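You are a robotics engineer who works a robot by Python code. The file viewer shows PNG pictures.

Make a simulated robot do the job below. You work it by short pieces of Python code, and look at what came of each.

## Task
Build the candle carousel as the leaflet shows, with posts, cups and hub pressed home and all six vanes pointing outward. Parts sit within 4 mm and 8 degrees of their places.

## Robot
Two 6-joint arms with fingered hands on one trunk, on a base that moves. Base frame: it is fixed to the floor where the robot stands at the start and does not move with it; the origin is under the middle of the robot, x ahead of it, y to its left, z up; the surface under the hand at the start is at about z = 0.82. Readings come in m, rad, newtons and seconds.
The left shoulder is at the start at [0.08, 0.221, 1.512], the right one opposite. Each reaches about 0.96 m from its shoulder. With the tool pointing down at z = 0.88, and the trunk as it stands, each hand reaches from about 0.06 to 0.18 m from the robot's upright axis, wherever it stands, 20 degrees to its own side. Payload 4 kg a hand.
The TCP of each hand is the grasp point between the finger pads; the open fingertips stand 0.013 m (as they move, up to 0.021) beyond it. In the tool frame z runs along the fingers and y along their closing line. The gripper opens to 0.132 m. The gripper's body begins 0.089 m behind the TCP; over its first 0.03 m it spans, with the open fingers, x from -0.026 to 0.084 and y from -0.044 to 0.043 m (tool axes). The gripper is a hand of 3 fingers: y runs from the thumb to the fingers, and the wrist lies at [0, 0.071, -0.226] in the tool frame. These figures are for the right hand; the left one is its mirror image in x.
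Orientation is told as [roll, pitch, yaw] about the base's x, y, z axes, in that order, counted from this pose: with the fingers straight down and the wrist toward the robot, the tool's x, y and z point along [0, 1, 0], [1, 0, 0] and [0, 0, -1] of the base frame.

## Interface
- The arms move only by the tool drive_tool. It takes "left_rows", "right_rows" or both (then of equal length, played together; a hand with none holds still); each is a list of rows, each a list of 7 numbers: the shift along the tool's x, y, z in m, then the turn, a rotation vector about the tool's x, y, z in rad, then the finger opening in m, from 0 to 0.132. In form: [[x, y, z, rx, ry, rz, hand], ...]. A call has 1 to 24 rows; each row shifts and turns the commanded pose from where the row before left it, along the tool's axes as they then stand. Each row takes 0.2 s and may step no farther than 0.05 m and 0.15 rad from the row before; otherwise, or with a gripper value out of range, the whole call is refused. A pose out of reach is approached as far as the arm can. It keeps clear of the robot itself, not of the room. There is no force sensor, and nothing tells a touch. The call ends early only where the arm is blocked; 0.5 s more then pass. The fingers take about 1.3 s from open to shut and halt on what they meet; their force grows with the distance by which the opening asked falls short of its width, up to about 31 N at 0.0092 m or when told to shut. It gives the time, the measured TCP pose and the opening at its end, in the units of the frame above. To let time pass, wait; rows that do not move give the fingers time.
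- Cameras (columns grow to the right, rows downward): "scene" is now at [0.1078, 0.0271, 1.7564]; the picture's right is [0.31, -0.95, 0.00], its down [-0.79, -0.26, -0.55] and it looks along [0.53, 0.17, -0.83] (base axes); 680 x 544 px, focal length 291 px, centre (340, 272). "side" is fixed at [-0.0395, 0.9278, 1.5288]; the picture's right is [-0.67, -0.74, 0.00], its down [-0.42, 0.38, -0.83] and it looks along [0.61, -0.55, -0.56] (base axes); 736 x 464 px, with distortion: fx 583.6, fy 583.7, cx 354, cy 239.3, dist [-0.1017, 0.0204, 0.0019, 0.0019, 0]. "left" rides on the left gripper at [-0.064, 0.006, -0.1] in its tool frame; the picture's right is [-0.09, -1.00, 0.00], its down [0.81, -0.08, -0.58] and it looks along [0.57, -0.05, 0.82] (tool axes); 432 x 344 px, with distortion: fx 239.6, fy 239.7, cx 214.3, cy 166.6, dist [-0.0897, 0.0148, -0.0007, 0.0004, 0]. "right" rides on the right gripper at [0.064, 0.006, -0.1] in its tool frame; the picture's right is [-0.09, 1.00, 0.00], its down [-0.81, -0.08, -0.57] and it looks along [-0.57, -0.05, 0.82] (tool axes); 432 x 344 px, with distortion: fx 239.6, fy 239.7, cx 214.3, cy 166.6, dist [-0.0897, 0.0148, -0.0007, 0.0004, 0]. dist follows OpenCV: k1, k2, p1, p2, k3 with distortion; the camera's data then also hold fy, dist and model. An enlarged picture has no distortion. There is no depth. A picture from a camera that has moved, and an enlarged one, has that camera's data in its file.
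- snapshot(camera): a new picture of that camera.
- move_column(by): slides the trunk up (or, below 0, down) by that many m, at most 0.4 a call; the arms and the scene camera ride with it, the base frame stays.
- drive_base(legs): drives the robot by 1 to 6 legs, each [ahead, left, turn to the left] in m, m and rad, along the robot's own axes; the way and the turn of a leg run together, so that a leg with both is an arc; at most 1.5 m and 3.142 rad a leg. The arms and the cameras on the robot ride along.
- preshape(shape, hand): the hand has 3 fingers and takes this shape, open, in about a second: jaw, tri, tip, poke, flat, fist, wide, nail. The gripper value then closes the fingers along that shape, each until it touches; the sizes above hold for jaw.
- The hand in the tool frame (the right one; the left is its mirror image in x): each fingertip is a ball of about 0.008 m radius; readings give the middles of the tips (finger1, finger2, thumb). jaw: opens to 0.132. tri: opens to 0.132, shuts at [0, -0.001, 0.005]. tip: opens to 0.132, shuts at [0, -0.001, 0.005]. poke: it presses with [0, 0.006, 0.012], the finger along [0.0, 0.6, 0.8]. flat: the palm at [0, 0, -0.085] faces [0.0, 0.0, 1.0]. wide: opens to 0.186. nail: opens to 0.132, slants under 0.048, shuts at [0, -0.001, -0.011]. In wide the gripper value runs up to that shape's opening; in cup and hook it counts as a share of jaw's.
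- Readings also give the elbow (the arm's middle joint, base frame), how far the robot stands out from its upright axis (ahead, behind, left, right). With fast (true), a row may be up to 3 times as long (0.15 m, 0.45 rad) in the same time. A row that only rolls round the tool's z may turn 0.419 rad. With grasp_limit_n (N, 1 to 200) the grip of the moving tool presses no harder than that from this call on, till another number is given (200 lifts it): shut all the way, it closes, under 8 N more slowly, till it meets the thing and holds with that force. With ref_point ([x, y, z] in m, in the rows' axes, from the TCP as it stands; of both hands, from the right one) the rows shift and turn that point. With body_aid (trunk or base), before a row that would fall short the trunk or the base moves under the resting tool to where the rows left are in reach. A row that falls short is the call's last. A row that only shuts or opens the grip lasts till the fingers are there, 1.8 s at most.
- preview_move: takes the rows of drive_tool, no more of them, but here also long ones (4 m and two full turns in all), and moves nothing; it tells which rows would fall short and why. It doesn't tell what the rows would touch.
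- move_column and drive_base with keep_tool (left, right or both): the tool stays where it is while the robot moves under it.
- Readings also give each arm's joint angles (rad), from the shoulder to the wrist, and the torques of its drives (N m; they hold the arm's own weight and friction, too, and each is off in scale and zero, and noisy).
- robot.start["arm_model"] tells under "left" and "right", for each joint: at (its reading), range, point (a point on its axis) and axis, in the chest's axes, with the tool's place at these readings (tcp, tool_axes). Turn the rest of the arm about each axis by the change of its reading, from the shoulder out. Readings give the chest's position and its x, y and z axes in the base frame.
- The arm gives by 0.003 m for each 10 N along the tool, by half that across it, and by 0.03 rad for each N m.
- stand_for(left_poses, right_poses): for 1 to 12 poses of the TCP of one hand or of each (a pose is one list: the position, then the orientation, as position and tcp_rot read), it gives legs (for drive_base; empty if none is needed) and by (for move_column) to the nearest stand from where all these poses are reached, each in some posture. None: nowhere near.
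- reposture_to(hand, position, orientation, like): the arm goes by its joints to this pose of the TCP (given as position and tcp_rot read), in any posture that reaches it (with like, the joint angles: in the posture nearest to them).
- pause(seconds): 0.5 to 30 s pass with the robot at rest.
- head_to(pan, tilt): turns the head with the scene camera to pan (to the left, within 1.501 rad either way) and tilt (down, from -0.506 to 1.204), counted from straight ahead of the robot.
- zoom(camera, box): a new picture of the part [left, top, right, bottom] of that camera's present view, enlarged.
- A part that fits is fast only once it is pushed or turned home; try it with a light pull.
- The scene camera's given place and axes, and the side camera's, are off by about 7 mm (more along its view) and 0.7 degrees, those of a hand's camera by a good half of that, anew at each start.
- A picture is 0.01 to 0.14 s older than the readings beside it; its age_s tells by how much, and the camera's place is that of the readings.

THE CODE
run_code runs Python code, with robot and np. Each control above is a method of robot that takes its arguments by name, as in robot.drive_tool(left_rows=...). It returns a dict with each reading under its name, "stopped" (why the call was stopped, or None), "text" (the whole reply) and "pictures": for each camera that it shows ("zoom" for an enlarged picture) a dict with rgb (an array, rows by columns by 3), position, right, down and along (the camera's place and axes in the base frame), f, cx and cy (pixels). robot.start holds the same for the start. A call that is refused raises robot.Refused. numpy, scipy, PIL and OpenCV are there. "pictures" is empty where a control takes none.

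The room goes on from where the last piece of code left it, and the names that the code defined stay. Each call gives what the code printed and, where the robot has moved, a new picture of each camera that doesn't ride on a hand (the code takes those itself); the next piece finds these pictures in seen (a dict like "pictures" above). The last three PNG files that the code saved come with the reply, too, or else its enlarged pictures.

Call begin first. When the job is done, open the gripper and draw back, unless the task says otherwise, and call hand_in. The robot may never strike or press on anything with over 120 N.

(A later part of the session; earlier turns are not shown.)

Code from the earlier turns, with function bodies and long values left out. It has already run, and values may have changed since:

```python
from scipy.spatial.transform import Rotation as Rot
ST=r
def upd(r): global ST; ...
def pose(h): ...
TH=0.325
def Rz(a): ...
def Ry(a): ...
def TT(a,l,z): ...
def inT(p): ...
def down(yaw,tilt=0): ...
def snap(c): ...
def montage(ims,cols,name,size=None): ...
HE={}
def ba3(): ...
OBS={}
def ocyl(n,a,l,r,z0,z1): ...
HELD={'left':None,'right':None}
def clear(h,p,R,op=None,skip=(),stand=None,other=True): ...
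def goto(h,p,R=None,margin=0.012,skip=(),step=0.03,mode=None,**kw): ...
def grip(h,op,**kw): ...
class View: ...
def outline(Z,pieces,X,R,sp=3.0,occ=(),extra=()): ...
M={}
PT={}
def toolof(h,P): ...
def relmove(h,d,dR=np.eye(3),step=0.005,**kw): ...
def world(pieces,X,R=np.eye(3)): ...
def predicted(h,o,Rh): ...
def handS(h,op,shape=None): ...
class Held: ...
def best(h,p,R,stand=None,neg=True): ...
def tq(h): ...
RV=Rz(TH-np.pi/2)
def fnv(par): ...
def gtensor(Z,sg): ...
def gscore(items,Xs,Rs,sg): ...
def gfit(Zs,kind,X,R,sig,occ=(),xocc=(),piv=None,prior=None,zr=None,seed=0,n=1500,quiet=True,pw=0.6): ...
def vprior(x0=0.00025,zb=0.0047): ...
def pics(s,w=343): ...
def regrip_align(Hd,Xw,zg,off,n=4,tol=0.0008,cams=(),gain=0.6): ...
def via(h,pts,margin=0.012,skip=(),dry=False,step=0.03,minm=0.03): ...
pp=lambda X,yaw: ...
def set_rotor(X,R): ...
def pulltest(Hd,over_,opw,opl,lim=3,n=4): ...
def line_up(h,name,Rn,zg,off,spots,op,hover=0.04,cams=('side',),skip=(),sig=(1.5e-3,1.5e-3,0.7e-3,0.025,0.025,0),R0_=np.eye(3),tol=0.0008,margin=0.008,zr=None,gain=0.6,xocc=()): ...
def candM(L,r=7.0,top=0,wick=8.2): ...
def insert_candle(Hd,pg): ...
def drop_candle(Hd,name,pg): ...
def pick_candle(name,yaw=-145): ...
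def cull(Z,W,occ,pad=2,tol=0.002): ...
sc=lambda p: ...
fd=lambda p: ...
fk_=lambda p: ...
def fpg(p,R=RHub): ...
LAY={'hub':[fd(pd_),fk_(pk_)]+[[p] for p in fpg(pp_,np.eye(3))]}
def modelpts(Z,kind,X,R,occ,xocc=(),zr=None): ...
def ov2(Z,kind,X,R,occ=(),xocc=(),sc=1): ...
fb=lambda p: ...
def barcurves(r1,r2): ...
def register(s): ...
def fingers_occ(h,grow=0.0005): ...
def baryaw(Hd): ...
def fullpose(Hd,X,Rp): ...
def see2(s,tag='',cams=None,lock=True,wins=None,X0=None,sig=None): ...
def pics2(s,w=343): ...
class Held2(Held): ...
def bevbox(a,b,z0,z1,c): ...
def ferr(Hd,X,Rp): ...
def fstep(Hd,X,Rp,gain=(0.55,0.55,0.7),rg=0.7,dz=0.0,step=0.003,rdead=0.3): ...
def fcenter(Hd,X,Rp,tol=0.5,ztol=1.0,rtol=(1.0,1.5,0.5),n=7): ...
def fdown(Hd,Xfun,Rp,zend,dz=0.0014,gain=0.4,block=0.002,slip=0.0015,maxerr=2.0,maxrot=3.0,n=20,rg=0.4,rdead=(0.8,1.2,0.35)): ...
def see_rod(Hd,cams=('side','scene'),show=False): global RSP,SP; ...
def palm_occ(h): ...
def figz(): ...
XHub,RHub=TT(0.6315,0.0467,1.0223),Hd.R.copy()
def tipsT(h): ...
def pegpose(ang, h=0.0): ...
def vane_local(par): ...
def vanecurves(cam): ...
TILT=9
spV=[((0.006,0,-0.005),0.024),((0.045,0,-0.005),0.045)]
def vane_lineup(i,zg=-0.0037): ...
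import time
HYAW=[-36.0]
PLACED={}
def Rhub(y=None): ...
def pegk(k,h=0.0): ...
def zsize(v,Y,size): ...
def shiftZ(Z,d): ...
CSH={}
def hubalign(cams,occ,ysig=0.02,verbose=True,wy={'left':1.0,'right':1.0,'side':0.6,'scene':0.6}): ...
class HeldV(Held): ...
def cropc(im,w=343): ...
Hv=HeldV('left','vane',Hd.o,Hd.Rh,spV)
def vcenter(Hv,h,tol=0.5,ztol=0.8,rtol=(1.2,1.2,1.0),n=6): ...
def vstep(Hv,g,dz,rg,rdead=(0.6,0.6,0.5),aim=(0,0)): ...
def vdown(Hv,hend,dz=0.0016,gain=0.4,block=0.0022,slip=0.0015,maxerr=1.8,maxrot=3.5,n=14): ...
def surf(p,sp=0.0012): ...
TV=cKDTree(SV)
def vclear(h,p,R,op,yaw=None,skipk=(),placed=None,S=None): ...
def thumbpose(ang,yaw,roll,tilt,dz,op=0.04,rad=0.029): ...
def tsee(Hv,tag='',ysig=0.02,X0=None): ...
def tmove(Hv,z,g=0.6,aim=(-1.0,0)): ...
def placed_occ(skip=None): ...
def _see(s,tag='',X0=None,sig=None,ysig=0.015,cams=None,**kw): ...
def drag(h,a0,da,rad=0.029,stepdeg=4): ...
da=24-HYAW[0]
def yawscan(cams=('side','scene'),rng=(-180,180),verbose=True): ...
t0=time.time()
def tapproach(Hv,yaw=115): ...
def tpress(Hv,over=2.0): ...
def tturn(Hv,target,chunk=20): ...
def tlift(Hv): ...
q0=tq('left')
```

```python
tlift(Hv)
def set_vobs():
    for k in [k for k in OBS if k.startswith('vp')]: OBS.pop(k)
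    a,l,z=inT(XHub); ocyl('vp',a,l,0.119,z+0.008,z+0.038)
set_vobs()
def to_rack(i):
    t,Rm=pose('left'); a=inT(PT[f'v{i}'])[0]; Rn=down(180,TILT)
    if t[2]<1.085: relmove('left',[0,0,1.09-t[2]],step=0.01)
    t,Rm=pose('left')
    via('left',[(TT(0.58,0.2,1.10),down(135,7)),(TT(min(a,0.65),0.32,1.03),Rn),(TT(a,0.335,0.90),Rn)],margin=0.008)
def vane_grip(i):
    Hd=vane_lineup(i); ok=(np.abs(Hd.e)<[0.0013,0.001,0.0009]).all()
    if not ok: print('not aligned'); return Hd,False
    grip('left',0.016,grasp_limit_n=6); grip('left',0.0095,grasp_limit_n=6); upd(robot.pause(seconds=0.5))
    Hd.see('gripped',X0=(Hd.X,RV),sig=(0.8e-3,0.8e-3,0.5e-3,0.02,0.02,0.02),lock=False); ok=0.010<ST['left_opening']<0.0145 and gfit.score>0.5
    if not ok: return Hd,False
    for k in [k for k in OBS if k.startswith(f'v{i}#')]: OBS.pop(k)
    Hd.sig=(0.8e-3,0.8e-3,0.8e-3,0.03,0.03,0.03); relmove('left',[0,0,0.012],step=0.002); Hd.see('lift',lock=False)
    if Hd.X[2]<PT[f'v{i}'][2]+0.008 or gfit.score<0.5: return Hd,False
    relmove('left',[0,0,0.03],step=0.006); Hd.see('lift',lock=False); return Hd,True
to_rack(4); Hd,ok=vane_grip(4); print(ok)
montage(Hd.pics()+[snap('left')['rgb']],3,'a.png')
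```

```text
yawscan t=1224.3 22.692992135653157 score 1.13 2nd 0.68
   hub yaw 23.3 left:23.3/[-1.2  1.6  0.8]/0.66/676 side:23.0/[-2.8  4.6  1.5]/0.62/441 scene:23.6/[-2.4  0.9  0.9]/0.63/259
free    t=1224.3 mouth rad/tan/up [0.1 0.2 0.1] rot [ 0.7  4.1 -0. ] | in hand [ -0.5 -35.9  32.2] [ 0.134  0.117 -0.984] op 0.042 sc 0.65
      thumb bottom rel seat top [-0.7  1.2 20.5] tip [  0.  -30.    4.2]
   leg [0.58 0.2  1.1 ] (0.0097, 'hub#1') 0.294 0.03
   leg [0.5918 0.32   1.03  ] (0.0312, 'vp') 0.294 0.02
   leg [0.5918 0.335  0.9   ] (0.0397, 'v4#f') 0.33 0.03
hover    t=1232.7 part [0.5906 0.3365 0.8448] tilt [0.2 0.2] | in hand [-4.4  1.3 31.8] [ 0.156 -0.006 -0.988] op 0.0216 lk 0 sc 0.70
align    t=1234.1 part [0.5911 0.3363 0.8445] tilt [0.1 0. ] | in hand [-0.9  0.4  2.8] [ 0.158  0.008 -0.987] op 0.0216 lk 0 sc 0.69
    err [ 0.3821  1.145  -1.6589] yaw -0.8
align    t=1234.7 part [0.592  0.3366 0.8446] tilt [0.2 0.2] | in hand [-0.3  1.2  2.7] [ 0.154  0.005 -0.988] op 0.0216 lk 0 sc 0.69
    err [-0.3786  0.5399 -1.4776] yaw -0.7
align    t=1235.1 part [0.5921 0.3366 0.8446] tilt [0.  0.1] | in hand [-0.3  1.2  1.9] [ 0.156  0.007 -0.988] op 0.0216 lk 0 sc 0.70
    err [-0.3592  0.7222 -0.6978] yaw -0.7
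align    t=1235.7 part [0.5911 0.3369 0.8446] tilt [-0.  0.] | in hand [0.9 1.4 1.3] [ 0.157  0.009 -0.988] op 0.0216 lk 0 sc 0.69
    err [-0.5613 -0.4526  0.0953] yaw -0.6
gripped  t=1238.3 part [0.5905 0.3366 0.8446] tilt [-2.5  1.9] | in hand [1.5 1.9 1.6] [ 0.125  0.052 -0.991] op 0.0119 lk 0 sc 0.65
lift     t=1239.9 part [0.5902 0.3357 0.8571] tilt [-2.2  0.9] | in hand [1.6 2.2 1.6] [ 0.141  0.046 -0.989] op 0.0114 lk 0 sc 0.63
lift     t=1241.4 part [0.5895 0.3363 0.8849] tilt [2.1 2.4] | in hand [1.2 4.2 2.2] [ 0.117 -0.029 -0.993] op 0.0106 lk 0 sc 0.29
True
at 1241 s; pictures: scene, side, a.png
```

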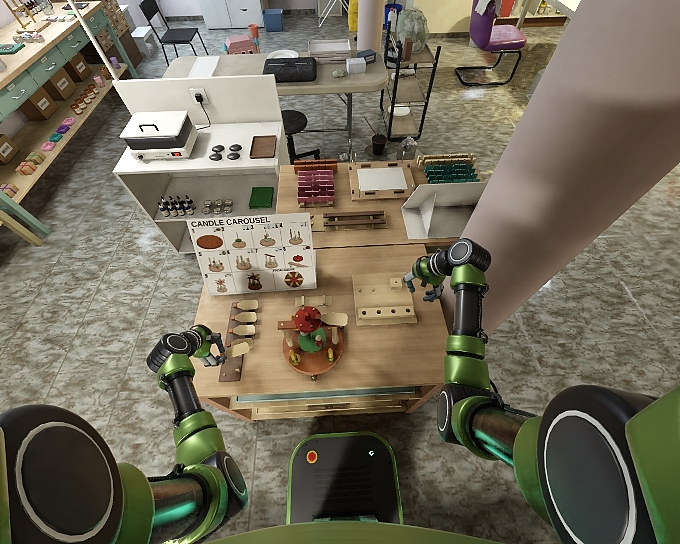

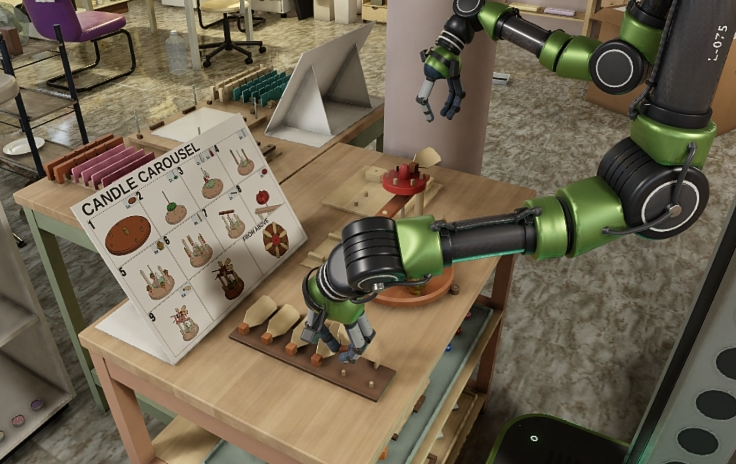

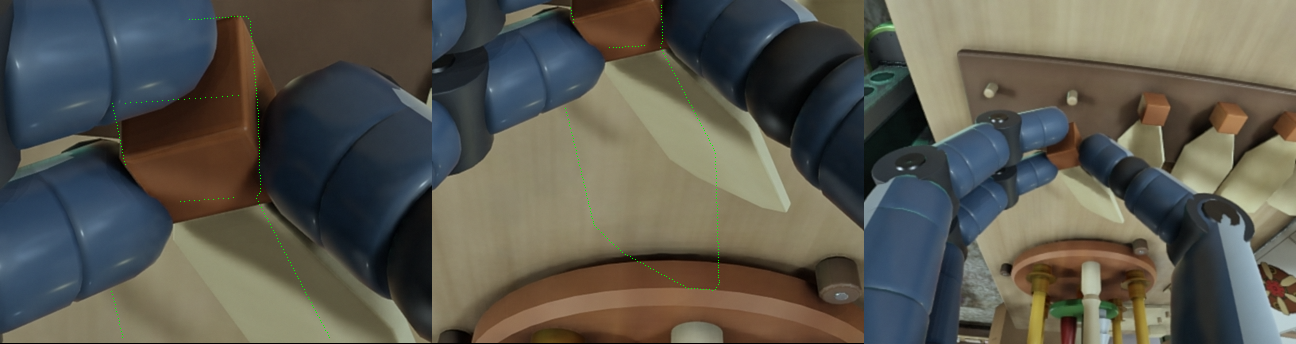

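```python
def widefit(Hd,cams=('scene',),yaws=(-30,-15,0,15,30),pitch=(0,12)):
    h=Hd.h; fo=fingers_occ(h); v=View(h); t,Rm=toolof(h,v.P); X,R=t+Rm@Hd.o,Rm@Hd.Rh; Zs=[zsize(v,X+R@[0.003,0,-0.005],0.024),zsize(v,X+R@[0.045,0,-0.01],0.055)]
    for c in cams: vv=View(c); Zs.append(shiftZ(zsize(vv,X+R@[0.035,0,-0.005],0.07),CSH.get(c,np.zeros(3))*0))
    out=[]
    for y in yaws:
        for p in pitch:
            R1=R@Rz(np.radians(y))@Ry(np.radians(p)); X1,R1=gfit(Zs,'vane',X+R@[0,0,-0.005]-R1@[0,0,-0.005],R1,(1.5e-3,)*3+(0.1,)*3,occ=fo,piv=(0,0,-0.005),n=500); out.append((gfit.score,X1,R1))
    out.sort(key=lambda o:-o[0]); X,R=out[0][1:]; X,R=gfit(Zs,'vane',X,R,(1e-3,)*3+(0.04,)*3,occ=fo,piv=(0,0,-0.005))
    Hd.X,Hd.R,Hd.Zs,Hd.t,Hd.Rm=X,R,Zs,t,Rm; Hd.o,Hd.Rh=Rm.T@(X-t),Rm.T@R; Hd.register()
    print([round(o[0],2) for o in out],'%.2f'%gfit.score,'part',inT(X),'rot vs rack',np.degrees(Rot.from_matrix(RV.T@R).as_rotvec()).round(1),'in hand',(Hd.o*1000).round(1))
widefit(Hd,yaws=(0,12,24)); montage(Hd.pics(),3,'a.png'); print(ST['left_fingertips'],ST['left_opening'])
```

```text
[np.float64(0.6), np.float64(0.59), np.float64(0.59), np.float64(0.59), np.float64(0.59), np.float64(0.59)] 0.60 part [0.5913 0.3336 0.8857] rot vs rack [-2.8 12.8 22.7] in hand [4.1 2.4 1.8]
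[[-0.0122, 0.0104, 0.0045], [0.0122, 0.0131, 0.0049], [-0.0006, -0.0111, 0.0026]] 0.0106
at 1241 s; pictures: a.png
```

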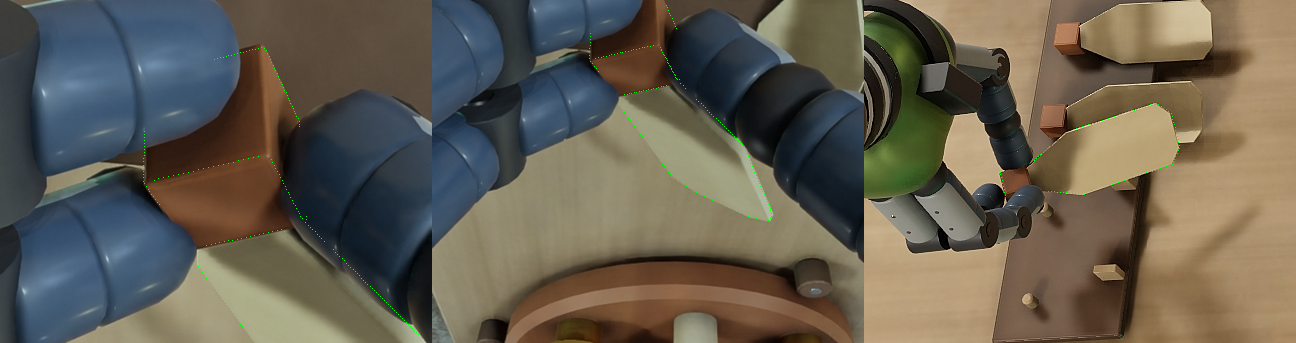

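```python
def cylp(r,z0,z1,ch=0.0006,n=20):
    a=np.linspace(0,2*np.pi,n,endpoint=False); ring=lambda r,z:np.c_[r*np.cos(a),r*np.sin(a),0*a+z]; return np.vstack([ring(r,z0),ring(r,z1-ch),ring(r-ch,z1)])
def rackref(i):
    L=[[cylp(0.003,-0.0152,-0.005)+[0,-0.05*j,0]] for j in range(0,min(2,6-i))]
    for j in (1,2):
        if i-j>=0: L.append([p+[0,0.05*j,0] for p in M['vane']])
    LAY['rackref']=L; M['rackref']=sum(L,[])
class HeldR(Held):
    def see(s,tag='',X0=None,sig=None,cams=None,**kw):
        h=s.h; X,R=predicted(h,s.o,s.Rh) if X0 is None else X0; fo=fingers_occ(h); s.hocc=fo+palm_occ(h)+world(M['vane'],X,R); Xt=PT[f'v{s.i}']; Zs=[]; s.Zh={}; info=''
        for c in (h,)+tuple(s.cams):
            v=View(c); Zr=[zsize(v,Xt+RV@[0.02,0.02,-0.01],0.085)]+([zsize(v,Xt+[0,0,-0.01],0.025)] if c==h else [])
            Xc,_=gfit(Zr,'rackref',Xt,RV,(1.3e-3,1.3e-3,0.8e-3,0,0,0),occ=s.hocc,n=700); sh=Xt-Xc; info+=f' {c}:{(inT(sh)*1000).round(1)}/{gfit.score:.2f}/{gfit.n}'
            for j,Z in enumerate(Zr): s.Zh[c+str(j)]=shiftZ(Z,sh)
            if c==h:
                t,Rm=toolof(h,v.P); t=t+sh
                if X0 is None: X,R=t+Rm@s.o,Rm@s.Rh
            for dz,size in (s.spots if c in HE else [((0.035,0,-0.005),0.06)]): Zs.append(shiftZ(zsize(v,X+R@np.array(dz)-sh,size),sh))
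        s.xocc=(); X,R=gfit(Zs,'vane',X,R,sig or s.sig,occ=fo,piv=np.array([0,0,-0.005]),n=1200)
        s.X,s.R,s.Zs,s.t,s.Rm=X,R,Zs,t,Rm; s.o,s.Rh=Rm.T@(X-t),Rm.T@R; s.register(); e,w=s.rel(); print('  ',info)
        print(f'{tag:7s} t={ST["time_s"]} mouth rad/tan/up',e.round(1),'rot',w.round(1),'| in hand',(s.o*1000).round(1),s.Rh[:,2].round(3),'op',ST[h+'_opening'],'sc %.2f'%gfit.score)
    def tgt(s): return PT[f'v{s.i}'],RV
    def rel(s):
        Xp,Rp=s.tgt(); m=np.array([0,0,-0.015]); return Rp.T@(s.X+s.R@m-Xp-Rp@m)*1000,np.degrees(Rp.T@Rot.from_matrix(s.R@Rp.T).as_rotvec())
    def hpics(s): return [cropc(ov2(Z,'rackref',*s.tgt(),s.hocc)) for Z in s.Zh.values()]
HeldV.tgt=lambda s: pegk(s.k)
def vstep(Hv,g,dz,rg,rdead=(0.6,0.6,0.5),aim=(0,0)):
    e,w=Hv.rel(); Rp=Hv.tgt()[1]; w=np.where(np.abs(w)<np.array(rdead),0,w); dR=Rot.from_rotvec(Rp@np.radians(-w*rg)).as_matrix(); m=Hv.X+Hv.R@[0,0,-0.015]
    d=Rp@np.array([-(e[0]-aim[0])*g[0]/1000,-(e[1]-aim[1])*g[1]/1000,dz])+dR@(Hv.t-m)-(Hv.t-m); relmove(Hv.h,d,dR,step=0.003)
print(inT(RV[:,0]),inT(RV[:,1]),inT(RV[:,2]))
rackref(4); Hr=HeldR('left','vane',Hd.o,Hd.Rh,spV); Hr.i=4; Hr.cams=('scene',); Hr.sig=(1.2e-3,)*3+(0.05,)*3
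p,R=fullpose(Hr,PT['v4']+[0,0,0.028],RV); print(best('left',p,R)[0],clear('left',p,R))
goto('left',p,R,margin=0.004,mode='l',step=0.005); Hr.see('hover'); print(ST['left_fingertips'])
montage(Hr.hpics()+Hr.pics(),3,'a.png')
```

```text
[-0. -1.  0.] [ 1. -0.  0.] [0. 0. 1.]
0.6812335117322144 [(0.0248, 'vrack'), (0.0258, 'v3#r'), (0.0276, 'v3#n')]
    left:[1.  0.3 0.7]/0.67/[227, 47] scene:[1.1 0.8 0.3]/0.67/[279]
hover   t=1242.9 mouth rad/tan/up [ 0.6  0.7 28.6] rot [-0.8  2.6 -0.5] | in hand [3.9 1.7 2.2] [ 0.388 -0.117 -0.914] op 0.0082 sc 0.66
[[-0.0122, 0.0111, 0.0047], [0.0122, 0.0131, 0.0049], [-0.0003, -0.0142, 0.0042]]
at 1243 s; pictures: scene, side, a.png
```

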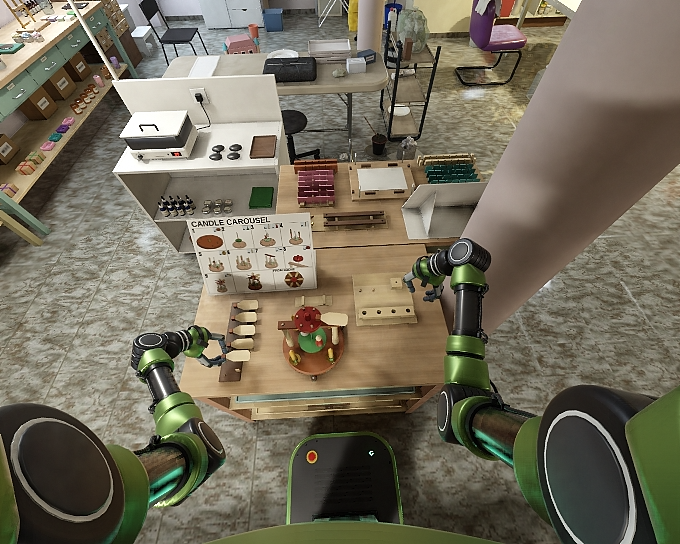

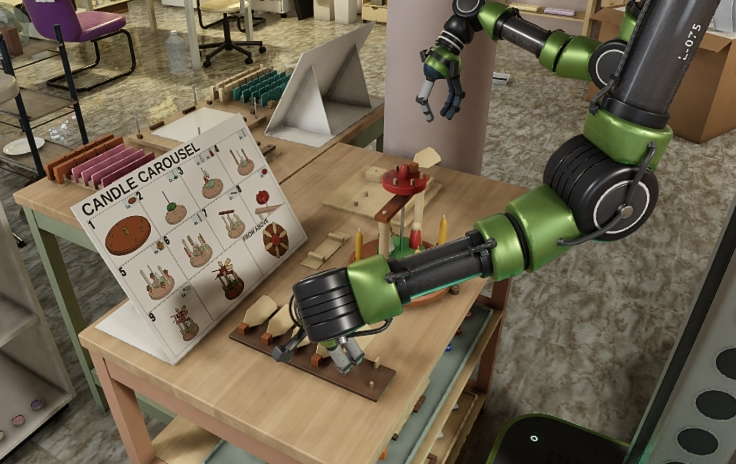

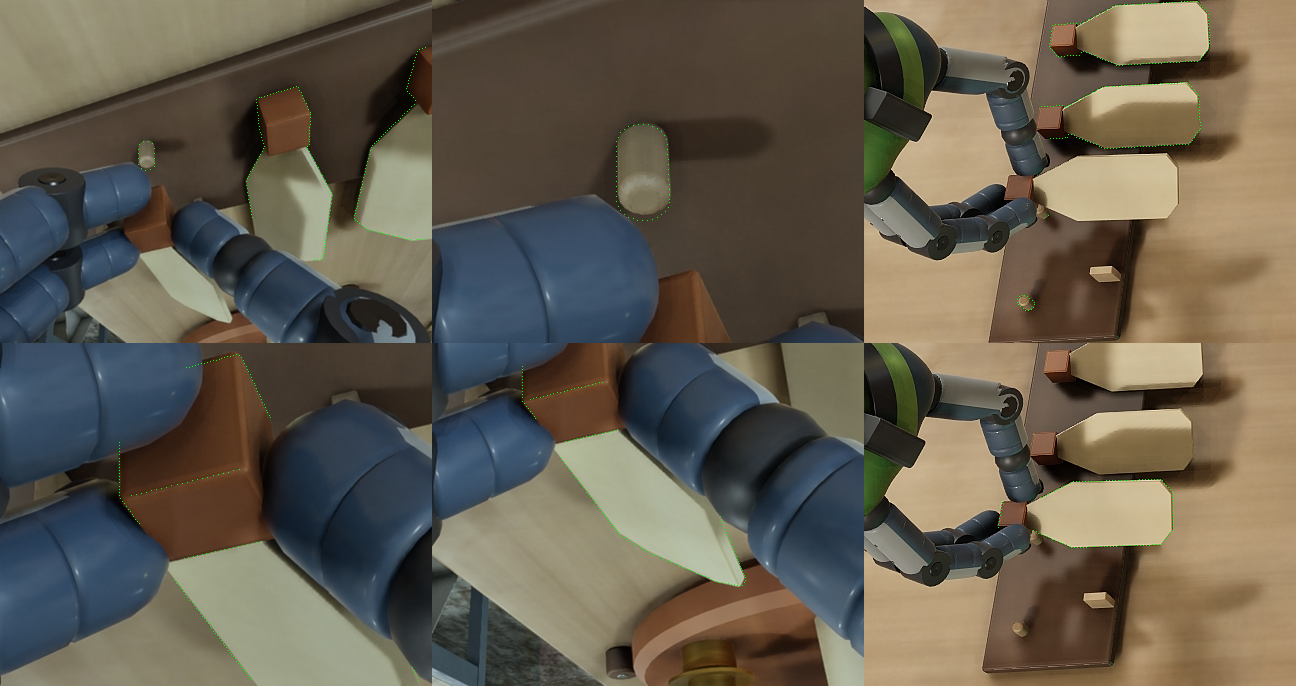

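```python
Hr.sig=(0.8e-3,)*3+(0.03,)*3
if vcenter(Hr,0.012,tol=0.6,ztol=1.0,rtol=(2,2,2),n=5): print(vdown(Hr,0.0015,dz=0.002,maxrot=6),Hr.over)
montage(Hr.hpics()+Hr.pics(),3,'a.png')
```

```text
left:[1.  0.  0.7]/0.68/[197, 23] scene:[1.2 0.8 0.4]/0.69/[272]
centre  t=1244.2 mouth rad/tan/up [ 1.2  0.5 13.7] rot [-2.5 14.  -2.8] | in hand [ 6.6 -0.5  5.8] [ 0.561 -0.216 -0.8  ] op 0.0097 sc 0.46
    left:[ 1.1 -0.8  0.7]/0.67/[199, 23] scene:[1.1 0.8 0.4]/0.69/[287]
centre  t=1245.1 mouth rad/tan/up [ 1.7  1.2 11.7] rot [-1.9 13.3 -3.5] | in hand [ 8.7 -1.9  8.9] [ 0.675 -0.281 -0.683] op 0.0102 sc 0.47
    left:[0.2 0.2 0.2]/0.65/[208, 27] scene:[1.3 0.9 0.5]/0.68/[288]
centre  t=1246.2 mouth rad/tan/up [ 0.7 -0.5 11. ] rot [-2.  13.2 -1.8] | in hand [ 9.1 -1.7 11. ] [ 0.766 -0.339 -0.547] op 0.0102 sc 0.49
    left:[ 0.  -0.6  0.9]/0.64/[218, 40] scene:[1.2 0.9 0.4]/0.68/[288]
centre  t=1247.2 mouth rad/tan/up [ 1.6 -0.9 10.3] rot [-3.7 13.5 -2.2] | in hand [ 8.3 -2.5 14.5] [ 0.783 -0.379 -0.493] op 0.0102 sc 0.50
    left:[ 0.5 -0.4  1.1]/0.64/[219, 42] scene:[1.2 0.9 0.5]/0.68/[288]
centre  t=1248.0 mouth rad/tan/up [ 6.5 -1.1  9. ] rot [-5.8 13.7 -2.1] | in hand [ 9.3 -3.2 19. ] [ 0.771 -0.41  -0.487] op 0.0102 sc 0.60
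   not centred
at 1248 s; pictures: scene, side, a.png
```

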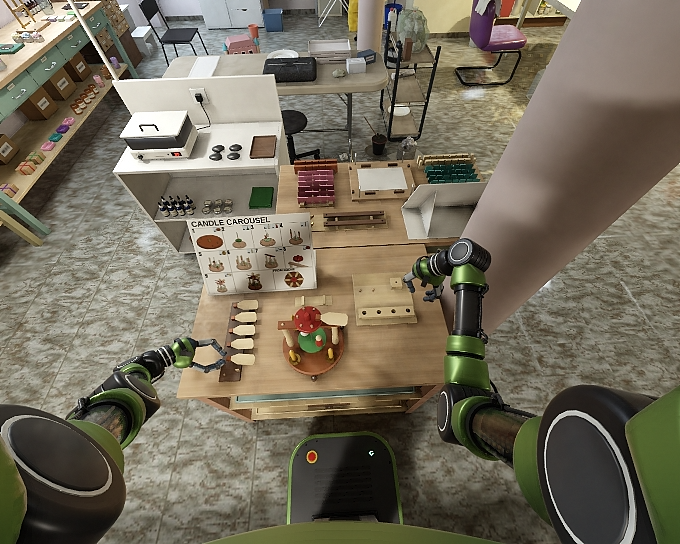

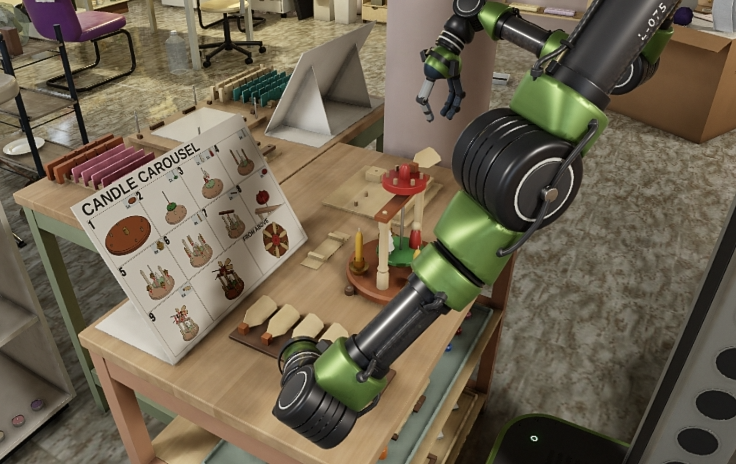

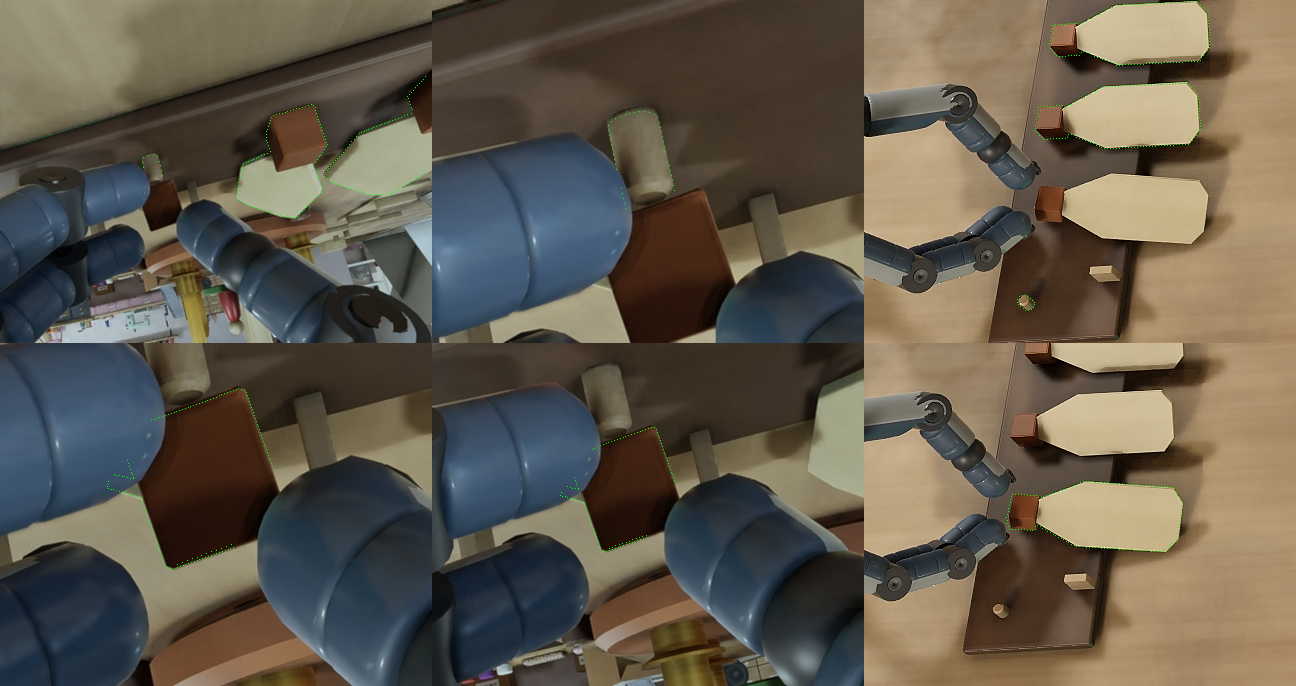

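```python
HELD['left']=None; Xv4,Rv4=Hr.X.copy(),Hr.R.copy(); t,Rm=pose('left'); print(inT(t),inT(Rm[:,2]),clear('left',t,Rm),best('left',t,Rm)[0],tq('left'))
W=handS('left',0.0102); P=W[:,:3]@Rm.T+t; print('to vane',((TV.query((P-Xv4)@Rv4)[0]-W[:,3])*1000).min().round(1))
d=-Rm[:,2]*0.02+[0,0,0.006]; print(clear('left',t+d,Rm))
relmove('left',d,step=0.004); relmove('left',[0,0,0.04],step=0.01)
v=View('side'); v2=View('scene'); v3=View('left')
montage([cropc(zsize(x,Xv4+Rv4@[0.03,0,-0.01],0.07)['rgb']) for x in (v,v2,v3)],3,'a.png')
```

```text
[0.5907 0.3484 0.8582] [ 0.0476 -0.7247 -0.6874] [(0.0045, 'vrack'), (0.0145, 'table'), (0.0235, 'v3#k')] 0.403573779358252 [ 1.05 18.23  1.61  2.35  0.29 -0.96 -0.63]
to vane 2.9
[(0.0271, 'vrack'), (0.0342, 'table'), (0.04, 'v3#k')]
at 1251 s; pictures: scene, side, a.png
```

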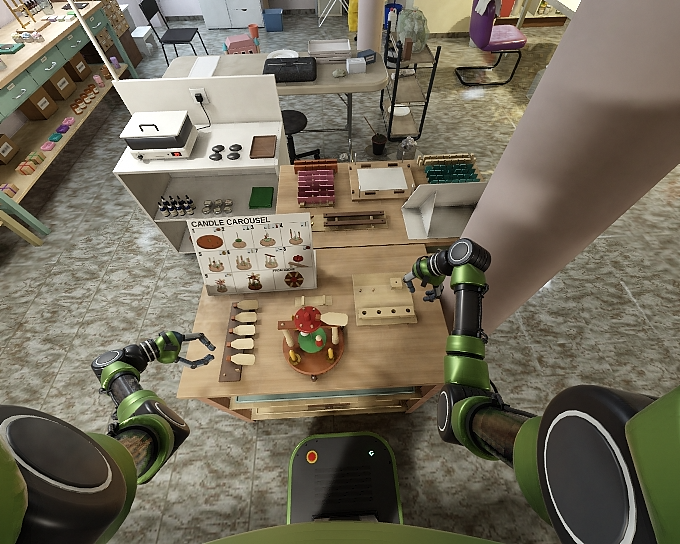

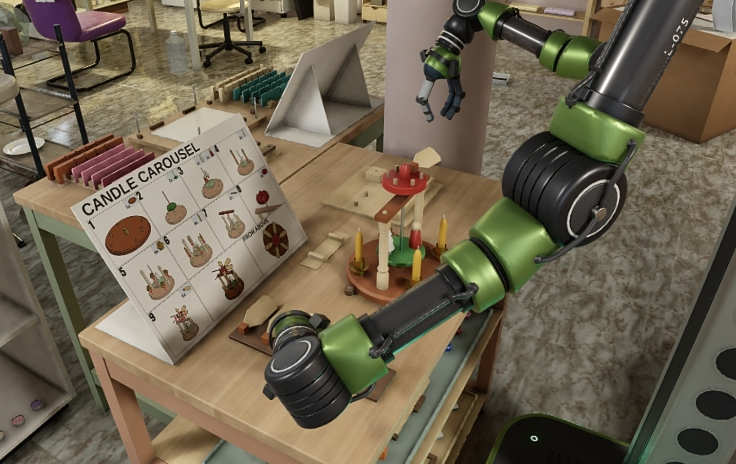

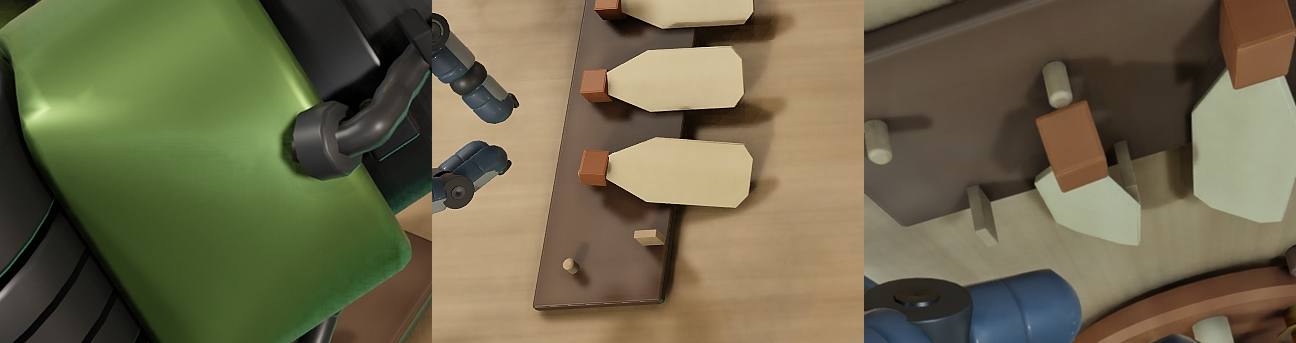

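```python
grip('left',0.021,grasp_limit_n=200)
via('left',[(TT(0.59,0.345,0.93),down(180,9))],margin=0.008)
goto('left',TT(0.591,0.33,0.895),down(180,5),mode='l')
Hr.sig=(1e-3,)*3+(0.04,)*3; Hr.see('lying',X0=(Xv4,Rv4)); HELD['left']=None
montage(Hr.hpics()+Hr.pics(),3,'a.png')
def grippose(X,R,tilt=5,o=(0.2,1.3,1.2)):
    Rh=down(180,tilt).T@RV; Rt=R@Rh.T; return X-Rt@(np.array(o)/1000),Rt
for tl in (4,5,7,9):
    p,R=grippose(Hr.X,Hr.R,tl); W=handS('left',0.021); P=W[:,:3]@R.T+p
    print(tl,best('left',p,R)[0],clear('left',p,R),((TV.query((P-Hr.X)@Hr.R)[0]-W[:,3])*1000).min().round(1), [round(float(best('left',*grippose(PT[f'v{i}'],RV,tl))[0]),2) for i in range(4)])
```

```text
leg [0.59  0.345 0.93 ] (0.0646, 'vrack') 0.398 0.09
    left:[ 0.7 -0.7  0.7]/0.69/[213, 34] scene:[0.9 0.6 0.5]/0.69/[278]
lying   t=1254.8 mouth rad/tan/up [ 7.3 -0.9  9.2] rot [-5.3 13.4 -2.8] | in hand [-0.2 -2.2 41.6] [ 0.319 -0.082 -0.944] op 0.0214 sc 0.69
4 0.344567334865685 [(0.0057, 'v3#r'), (0.0065, 'v3#n'), (0.0092, 'v3#f')] 2.5 [0.56, 0.5, 0.52, 0.57]
5 0.3623176304843545 [(0.0057, 'v3#r'), (0.0065, 'v3#n'), (0.0093, 'v3#f')] 2.6 [0.56, 0.52, 0.53, 0.58]
7 0.395653731183911 [(0.0057, 'v3#r'), (0.0065, 'v3#n'), (0.0093, 'v3#f')] 2.9 [0.53, 0.55, 0.56, 0.6]
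9 0.42619472850388496 [(0.0057, 'v3#r'), (0.0065, 'v3#n'), (0.0093, 'v3#k')] 3.1 [0.48, 0.59, 0.59, 0.63]
at 1255 s; pictures: scene, side, a.png
```

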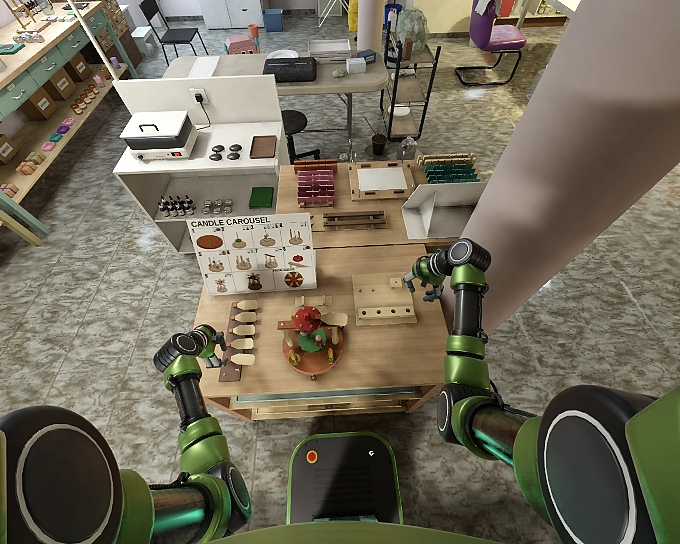

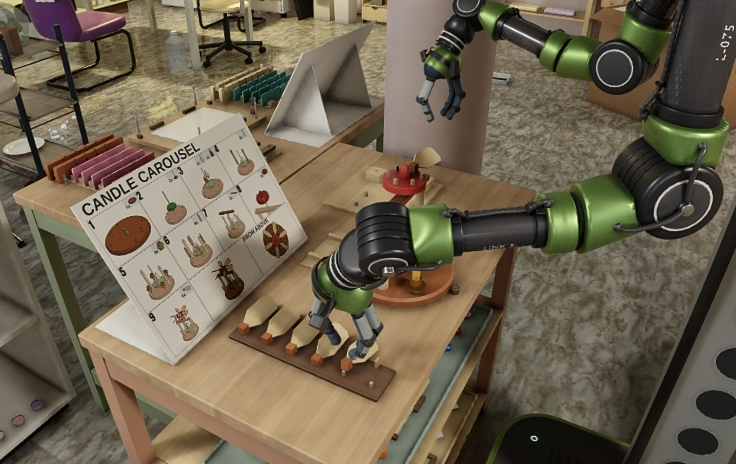

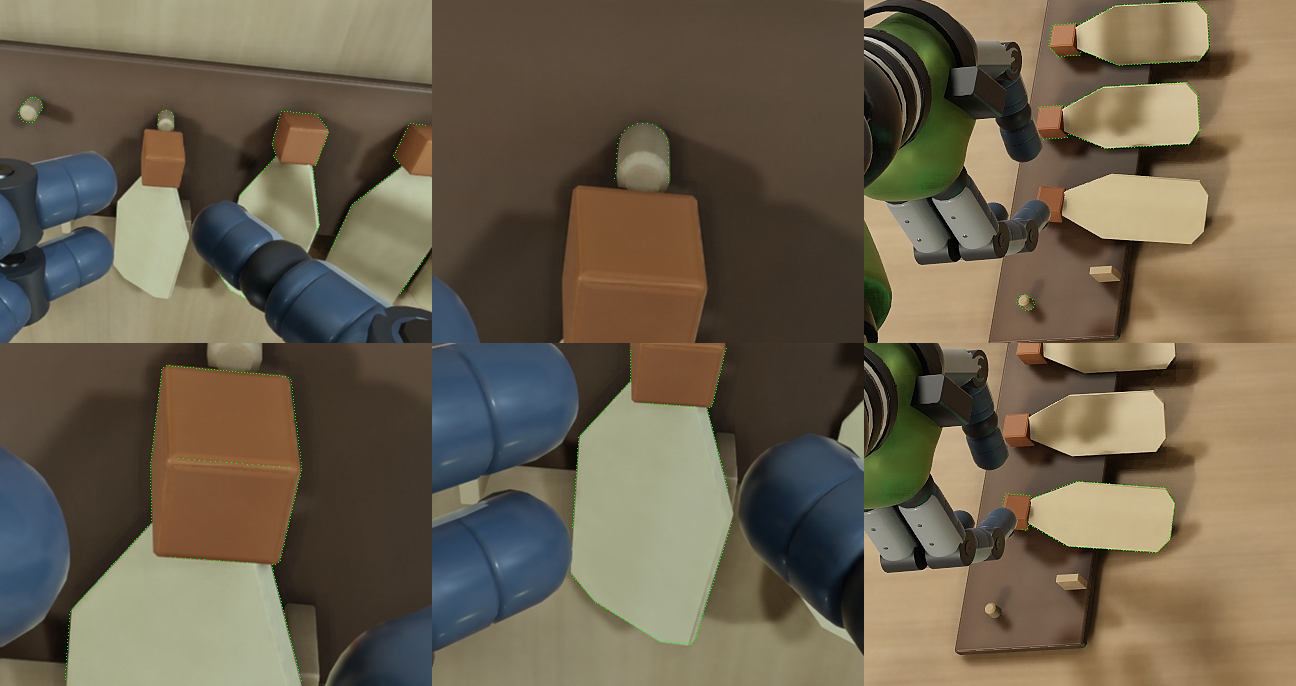

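```python
OG=np.array([-0.1,1.5,1.0]); GT=5
def galign(Hr,n=7,tol=(0.4,0.6,0.45)):
    h=Hr.h
    p,R=grippose(Hr.X,Hr.R,GT,OG+[0,0,12]); t,Rm=pose(h)
    if np.linalg.norm(Hr.o)>0.018: goto(h,p-(Hr.t-t),R,skip=(f'v{Hr.i}#',),margin=0.002,mode='l',step=0.01); Hr.see('over',X0=(Hr.X,Hr.R),sig=(0.5e-3,)*3+(0.01,)*3); HELD[h]=None
    for k in range(n):
        p,R=grippose(Hr.X,Hr.R,GT,OG); e=Hr.o*1000-OG; w=Rot.from_matrix(R@Hr.Rm.T).as_rotvec(); print('    err',e.round(1),np.degrees(w).round(1))
        if (np.abs(e)<np.array(tol)).all() and np.degrees(np.linalg.norm(w))<1.2: return True
        g=0.85 if np.linalg.norm(e)>4 else 0.6; relmove(h,(p-Hr.t)*g,Rot.from_rotvec(w*0.7*(np.degrees(np.linalg.norm(w))>0.7)).as_matrix(),step=0.003)
        Hr.see('align',X0=(Hr.X,Hr.R),sig=(0.5e-3,)*3+(0.01,)*3); HELD[h]=None
    return (np.abs(Hr.o*1000-OG)<np.array(tol)*1.4).all()
ok=galign(Hr); print(ok)
montage(Hr.hpics()+Hr.pics(),3,'a.png')
```

```text
left:[ 1.  -0.5 -0.2]/0.68/[199, 28] scene:[0.9 0.2 0.3]/0.69/[193]
over    t=1255.9 mouth rad/tan/up [ 7.6 -0.9  9.3] rot [-5.1 13.5 -3. ] | in hand [ 0.3  2.5 14.3] [ 0.09  -0.002 -0.996] op 0.0214 sc 0.68
    err [ 0.4  1.  13.3] [0.1 0.1 0.1]
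    left:[ 0.7 -0.4  0.7]/0.67/[181, 31] scene:[1.1 0.7 0.4]/0.67/[193]
align   t=1257.0 mouth rad/tan/up [ 7.7 -1.1  8.7] rot [-5.1 13.1 -3. ] | in hand [-0.4  1.7  3.3] [ 0.082 -0.003 -0.997] op 0.0214 sc 0.67
    err [-0.3  0.2  2.3] [-0.3  0.   0.1]
    left:[ 0.2 -0.   0.2]/0.68/[182, 29] scene:[1.  0.5 0.4]/0.67/[189]
align   t=1257.4 mouth rad/tan/up [ 8.  -1.1  8.1] rot [-5.2 12.9 -2.9] | in hand [-0.4  1.9  2.1] [ 0.078 -0.004 -0.997] op 0.0214 sc 0.68
    err [-0.3  0.4  1.1] [-0.5  0.1  0.2]
    left:[ 0.9 -0.   0.8]/0.68/[179, 30] scene:[1.3 0.2 0.1]/0.67/[189]
align   t=1258.1 mouth rad/tan/up [ 8.  -1.   8.5] rot [-5.3 12.9 -2.9] | in hand [0.4 1.  0.8] [ 0.079 -0.005 -0.997] op 0.0214 sc 0.67
    err [ 0.5 -0.5 -0.2] [-0.5  0.1  0.2]
    left:[0.1 0.2 0. ]/0.68/[179, 29] scene:[1.1 0.6 0.2]/0.67/[190]
align   t=1258.7 mouth rad/tan/up [ 8.  -1.1  8.3] rot [-5.1 12.9 -2.9] | in hand [0.5 2.1 1.3] [ 0.079 -0.004 -0.997] op 0.0214 sc 0.68
    err [0.6 0.6 0.3] [-0.5  0.1  0.2]
    left:[0.5 0.  0.9]/0.68/[179, 30] scene:[1.1 0.6 0.3]/0.66/[190]
align   t=1259.2 mouth rad/tan/up [ 8.  -1.1  8.4] rot [-5.3 12.9 -2.9] | in hand [0.2 1.1 0.6] [ 0.079 -0.005 -0.997] op 0.0214 sc 0.67
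    err [ 0.3 -0.4 -0.4] [-0.5  0.1  0.2]
True
at 1259 s; pictures: scene, side, a.png
```

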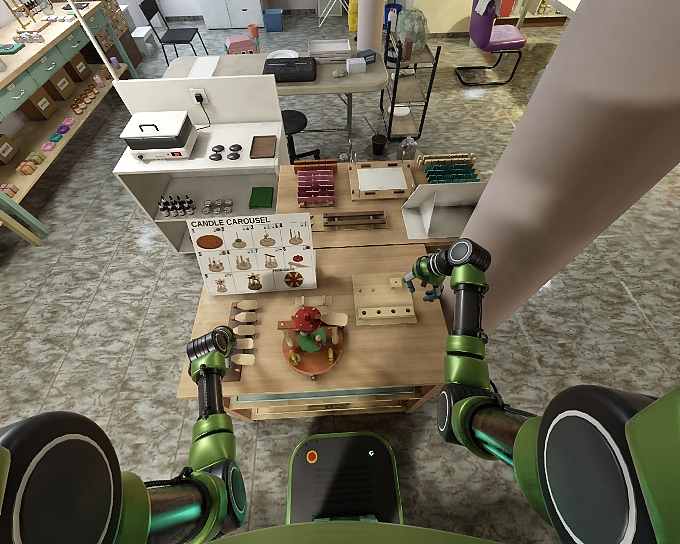

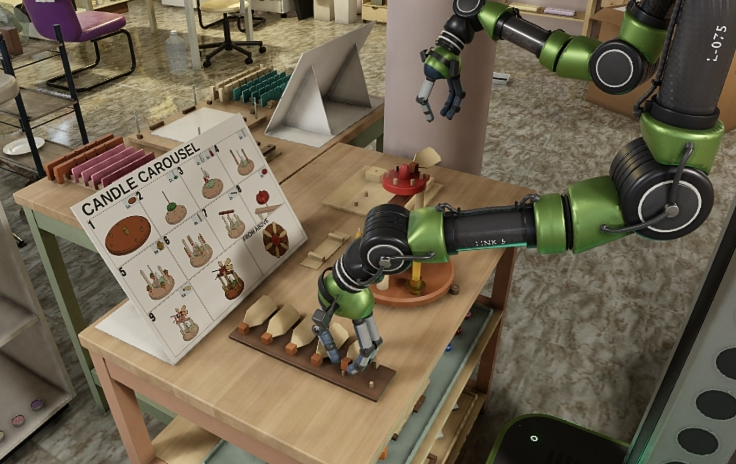

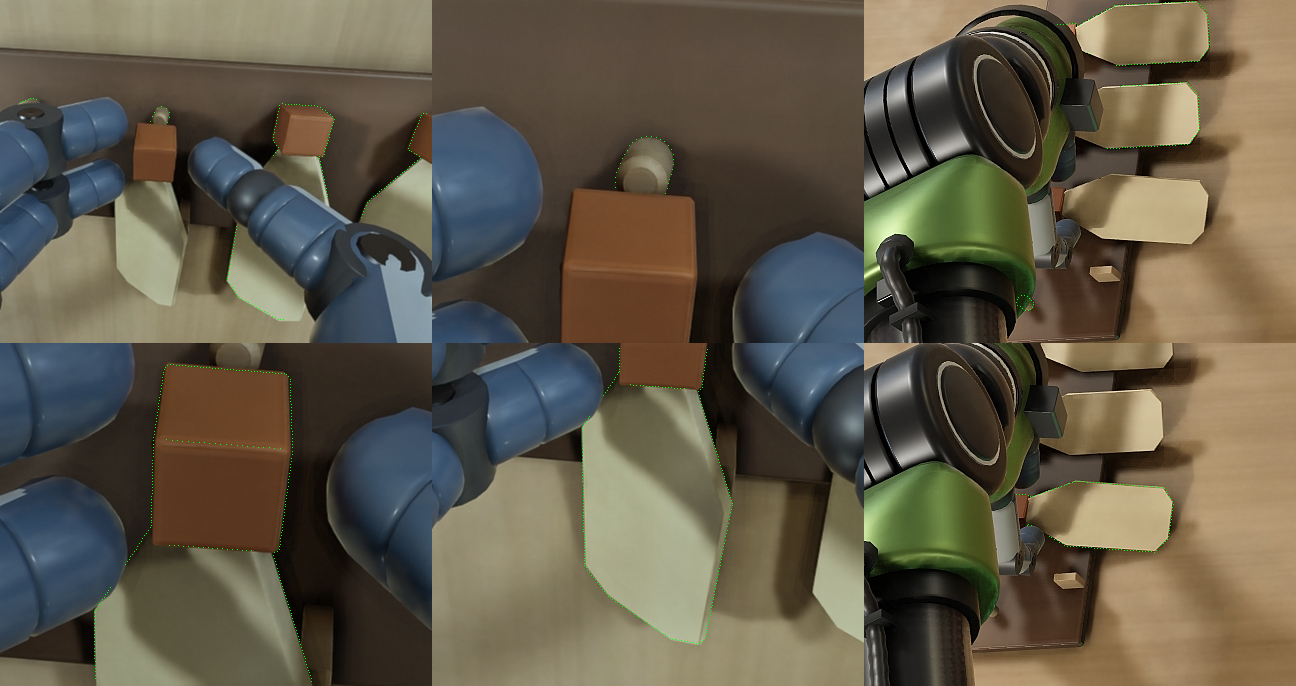

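```python
def inhand(Hd,tag='',sig=(0.6e-3,)*3+(0.04,)*3):
    h=Hd.h; v=View(h); t,Rm=toolof(h,v.P); X,R=t+Rm@Hd.o,Rm@Hd.Rh; Zs=[zsize(v,X+R@np.array(d),s) for d,s in Hd.spots]
    X,R=gfit(Zs,'vane',X,R,sig,occ=fingers_occ(h),piv=(0,0,-0.004),n=1000); Hd.X,Hd.R,Hd.Zs,Hd.t,Hd.Rm=X,R,Zs,t,Rm; Hd.o,Hd.Rh=Rm.T@(X-t),Rm.T@R; Hd.xocc=(); Hd.register()
    Hd.w=np.degrees(Rot.from_matrix((down(180,0).T@RV).T@Hd.Rh).as_rotvec()); print(f'{tag:7s} t={ST["time_s"]} o',(Hd.o*1000).round(1),'roll/pitch/yaw',Hd.w.round(1),'op',ST[h+'_opening'],'sc %.2f'%gfit.score); return Hd.w
inhand(Hr,'open')
grip('left',0.016,grasp_limit_n=5); grip('left',0.008,grasp_limit_n=5); upd(robot.pause(seconds=0.5)); w0=inhand(Hr,'closed')
if abs(w0[2])<4 and gfit.score>0.5:
    relmove('left',[0,0,0.005],step=0.002)
    for i in range(4):
        w=inhand(Hr,'hold')
        if abs(w[2])>4 or gfit.score<0.5 or i==3: break
        upd(robot.pause(seconds=1.0))
montage(Hr.pics(),3,'a.png')
```

```text
open    t=1259.2 o [0.2 1.1 0.6] roll/pitch/yaw [-0.3  4.5  0.1] op 0.0214 sc 0.67
closed  t=1261.5 o [1.  1.6 0.2] roll/pitch/yaw [2.2 3.9 3.3] op 0.0126 sc 0.66
hold    t=1262.5 o [1.5 2.3 0.1] roll/pitch/yaw [ 2.8  5.4 11.4] op 0.0113 sc 0.65
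at 1263 s; pictures: scene, side, a.png
```

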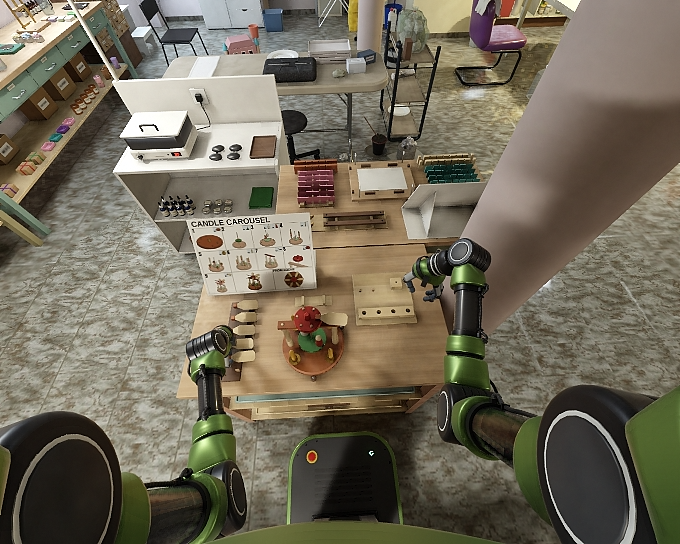

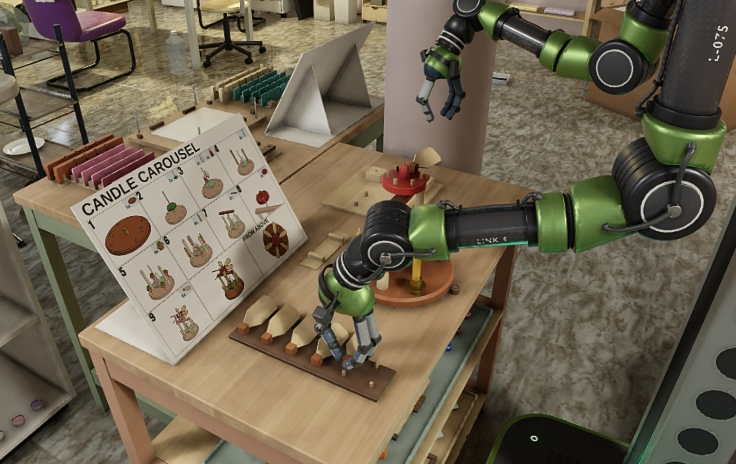

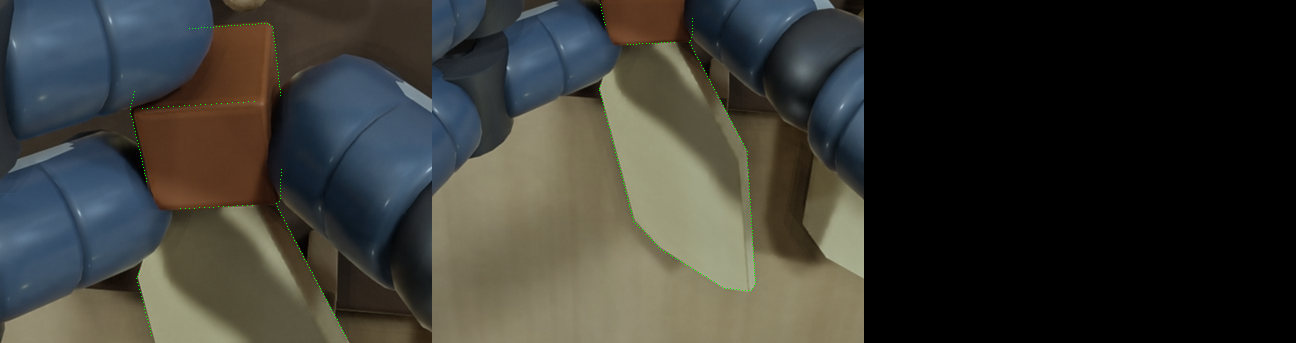

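```python
Hd=Hr; widefit(Hr,yaws=(0,10),pitch=(0,10)); inhand(Hr,'now'); print(Hr.rel()); montage(Hr.pics()+[snap('left')['rgb']],3,'a.png')
```

```text
[np.float64(0.65), np.float64(0.65), np.float64(0.65), np.float64(0.65)] 0.65 part [0.59   0.3232 0.8584] rot vs rack [-1.3 14.3  7.9] in hand [1.5 2.3 0.3]
now     t=1262.5 o [ 1.4  2.3 -0. ] roll/pitch/yaw [ 2.8  5.5 11.4] op 0.0113 sc 0.66
(array([ 9.5035, -2.3601, 14.3384]), array([-1.3106, 14.3344,  8.0506]))
at 1263 s; pictures: a.png
```

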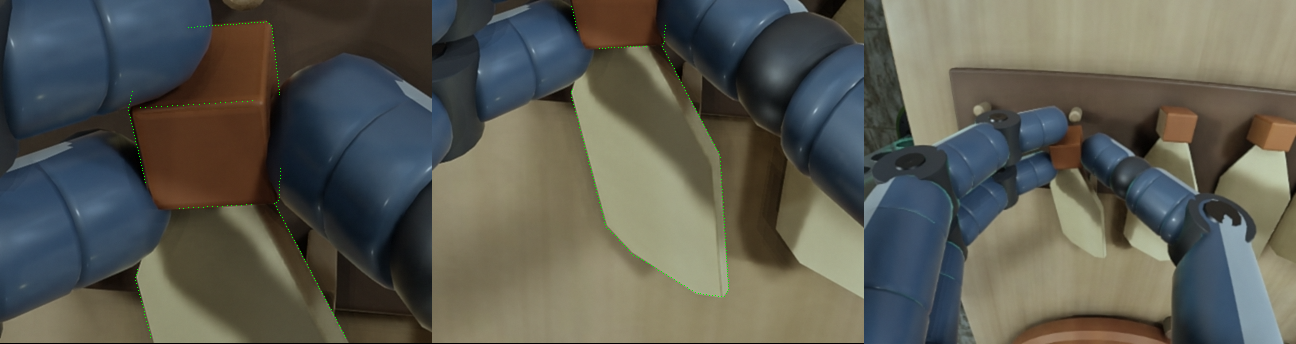

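```python
for i in range(3):
    upd(robot.pause(seconds=0.5)); w=inhand(Hr,'hold',sig=(0.8e-3,)*3+(0.06,)*3)
    if abs(w[2]-11.4)>2.5 or gfit.score<0.5: break
montage(Hr.pics(),3,'a.png')
```

```text
hold    t=1263.0 o [ 1.4  2.4 -0. ] roll/pitch/yaw [ 3.   5.5 11.6] op 0.0111 sc 0.66
hold    t=1263.5 o [1.4 2.4 0. ] roll/pitch/yaw [ 2.9  5.5 11.6] op 0.0111 sc 0.66
hold    t=1264.0 o [ 1.4  2.4 -0.1] roll/pitch/yaw [ 3.   5.6 11.6] op 0.0111 sc 0.66
at 1264 s; pictures: scene, side, a.png
```

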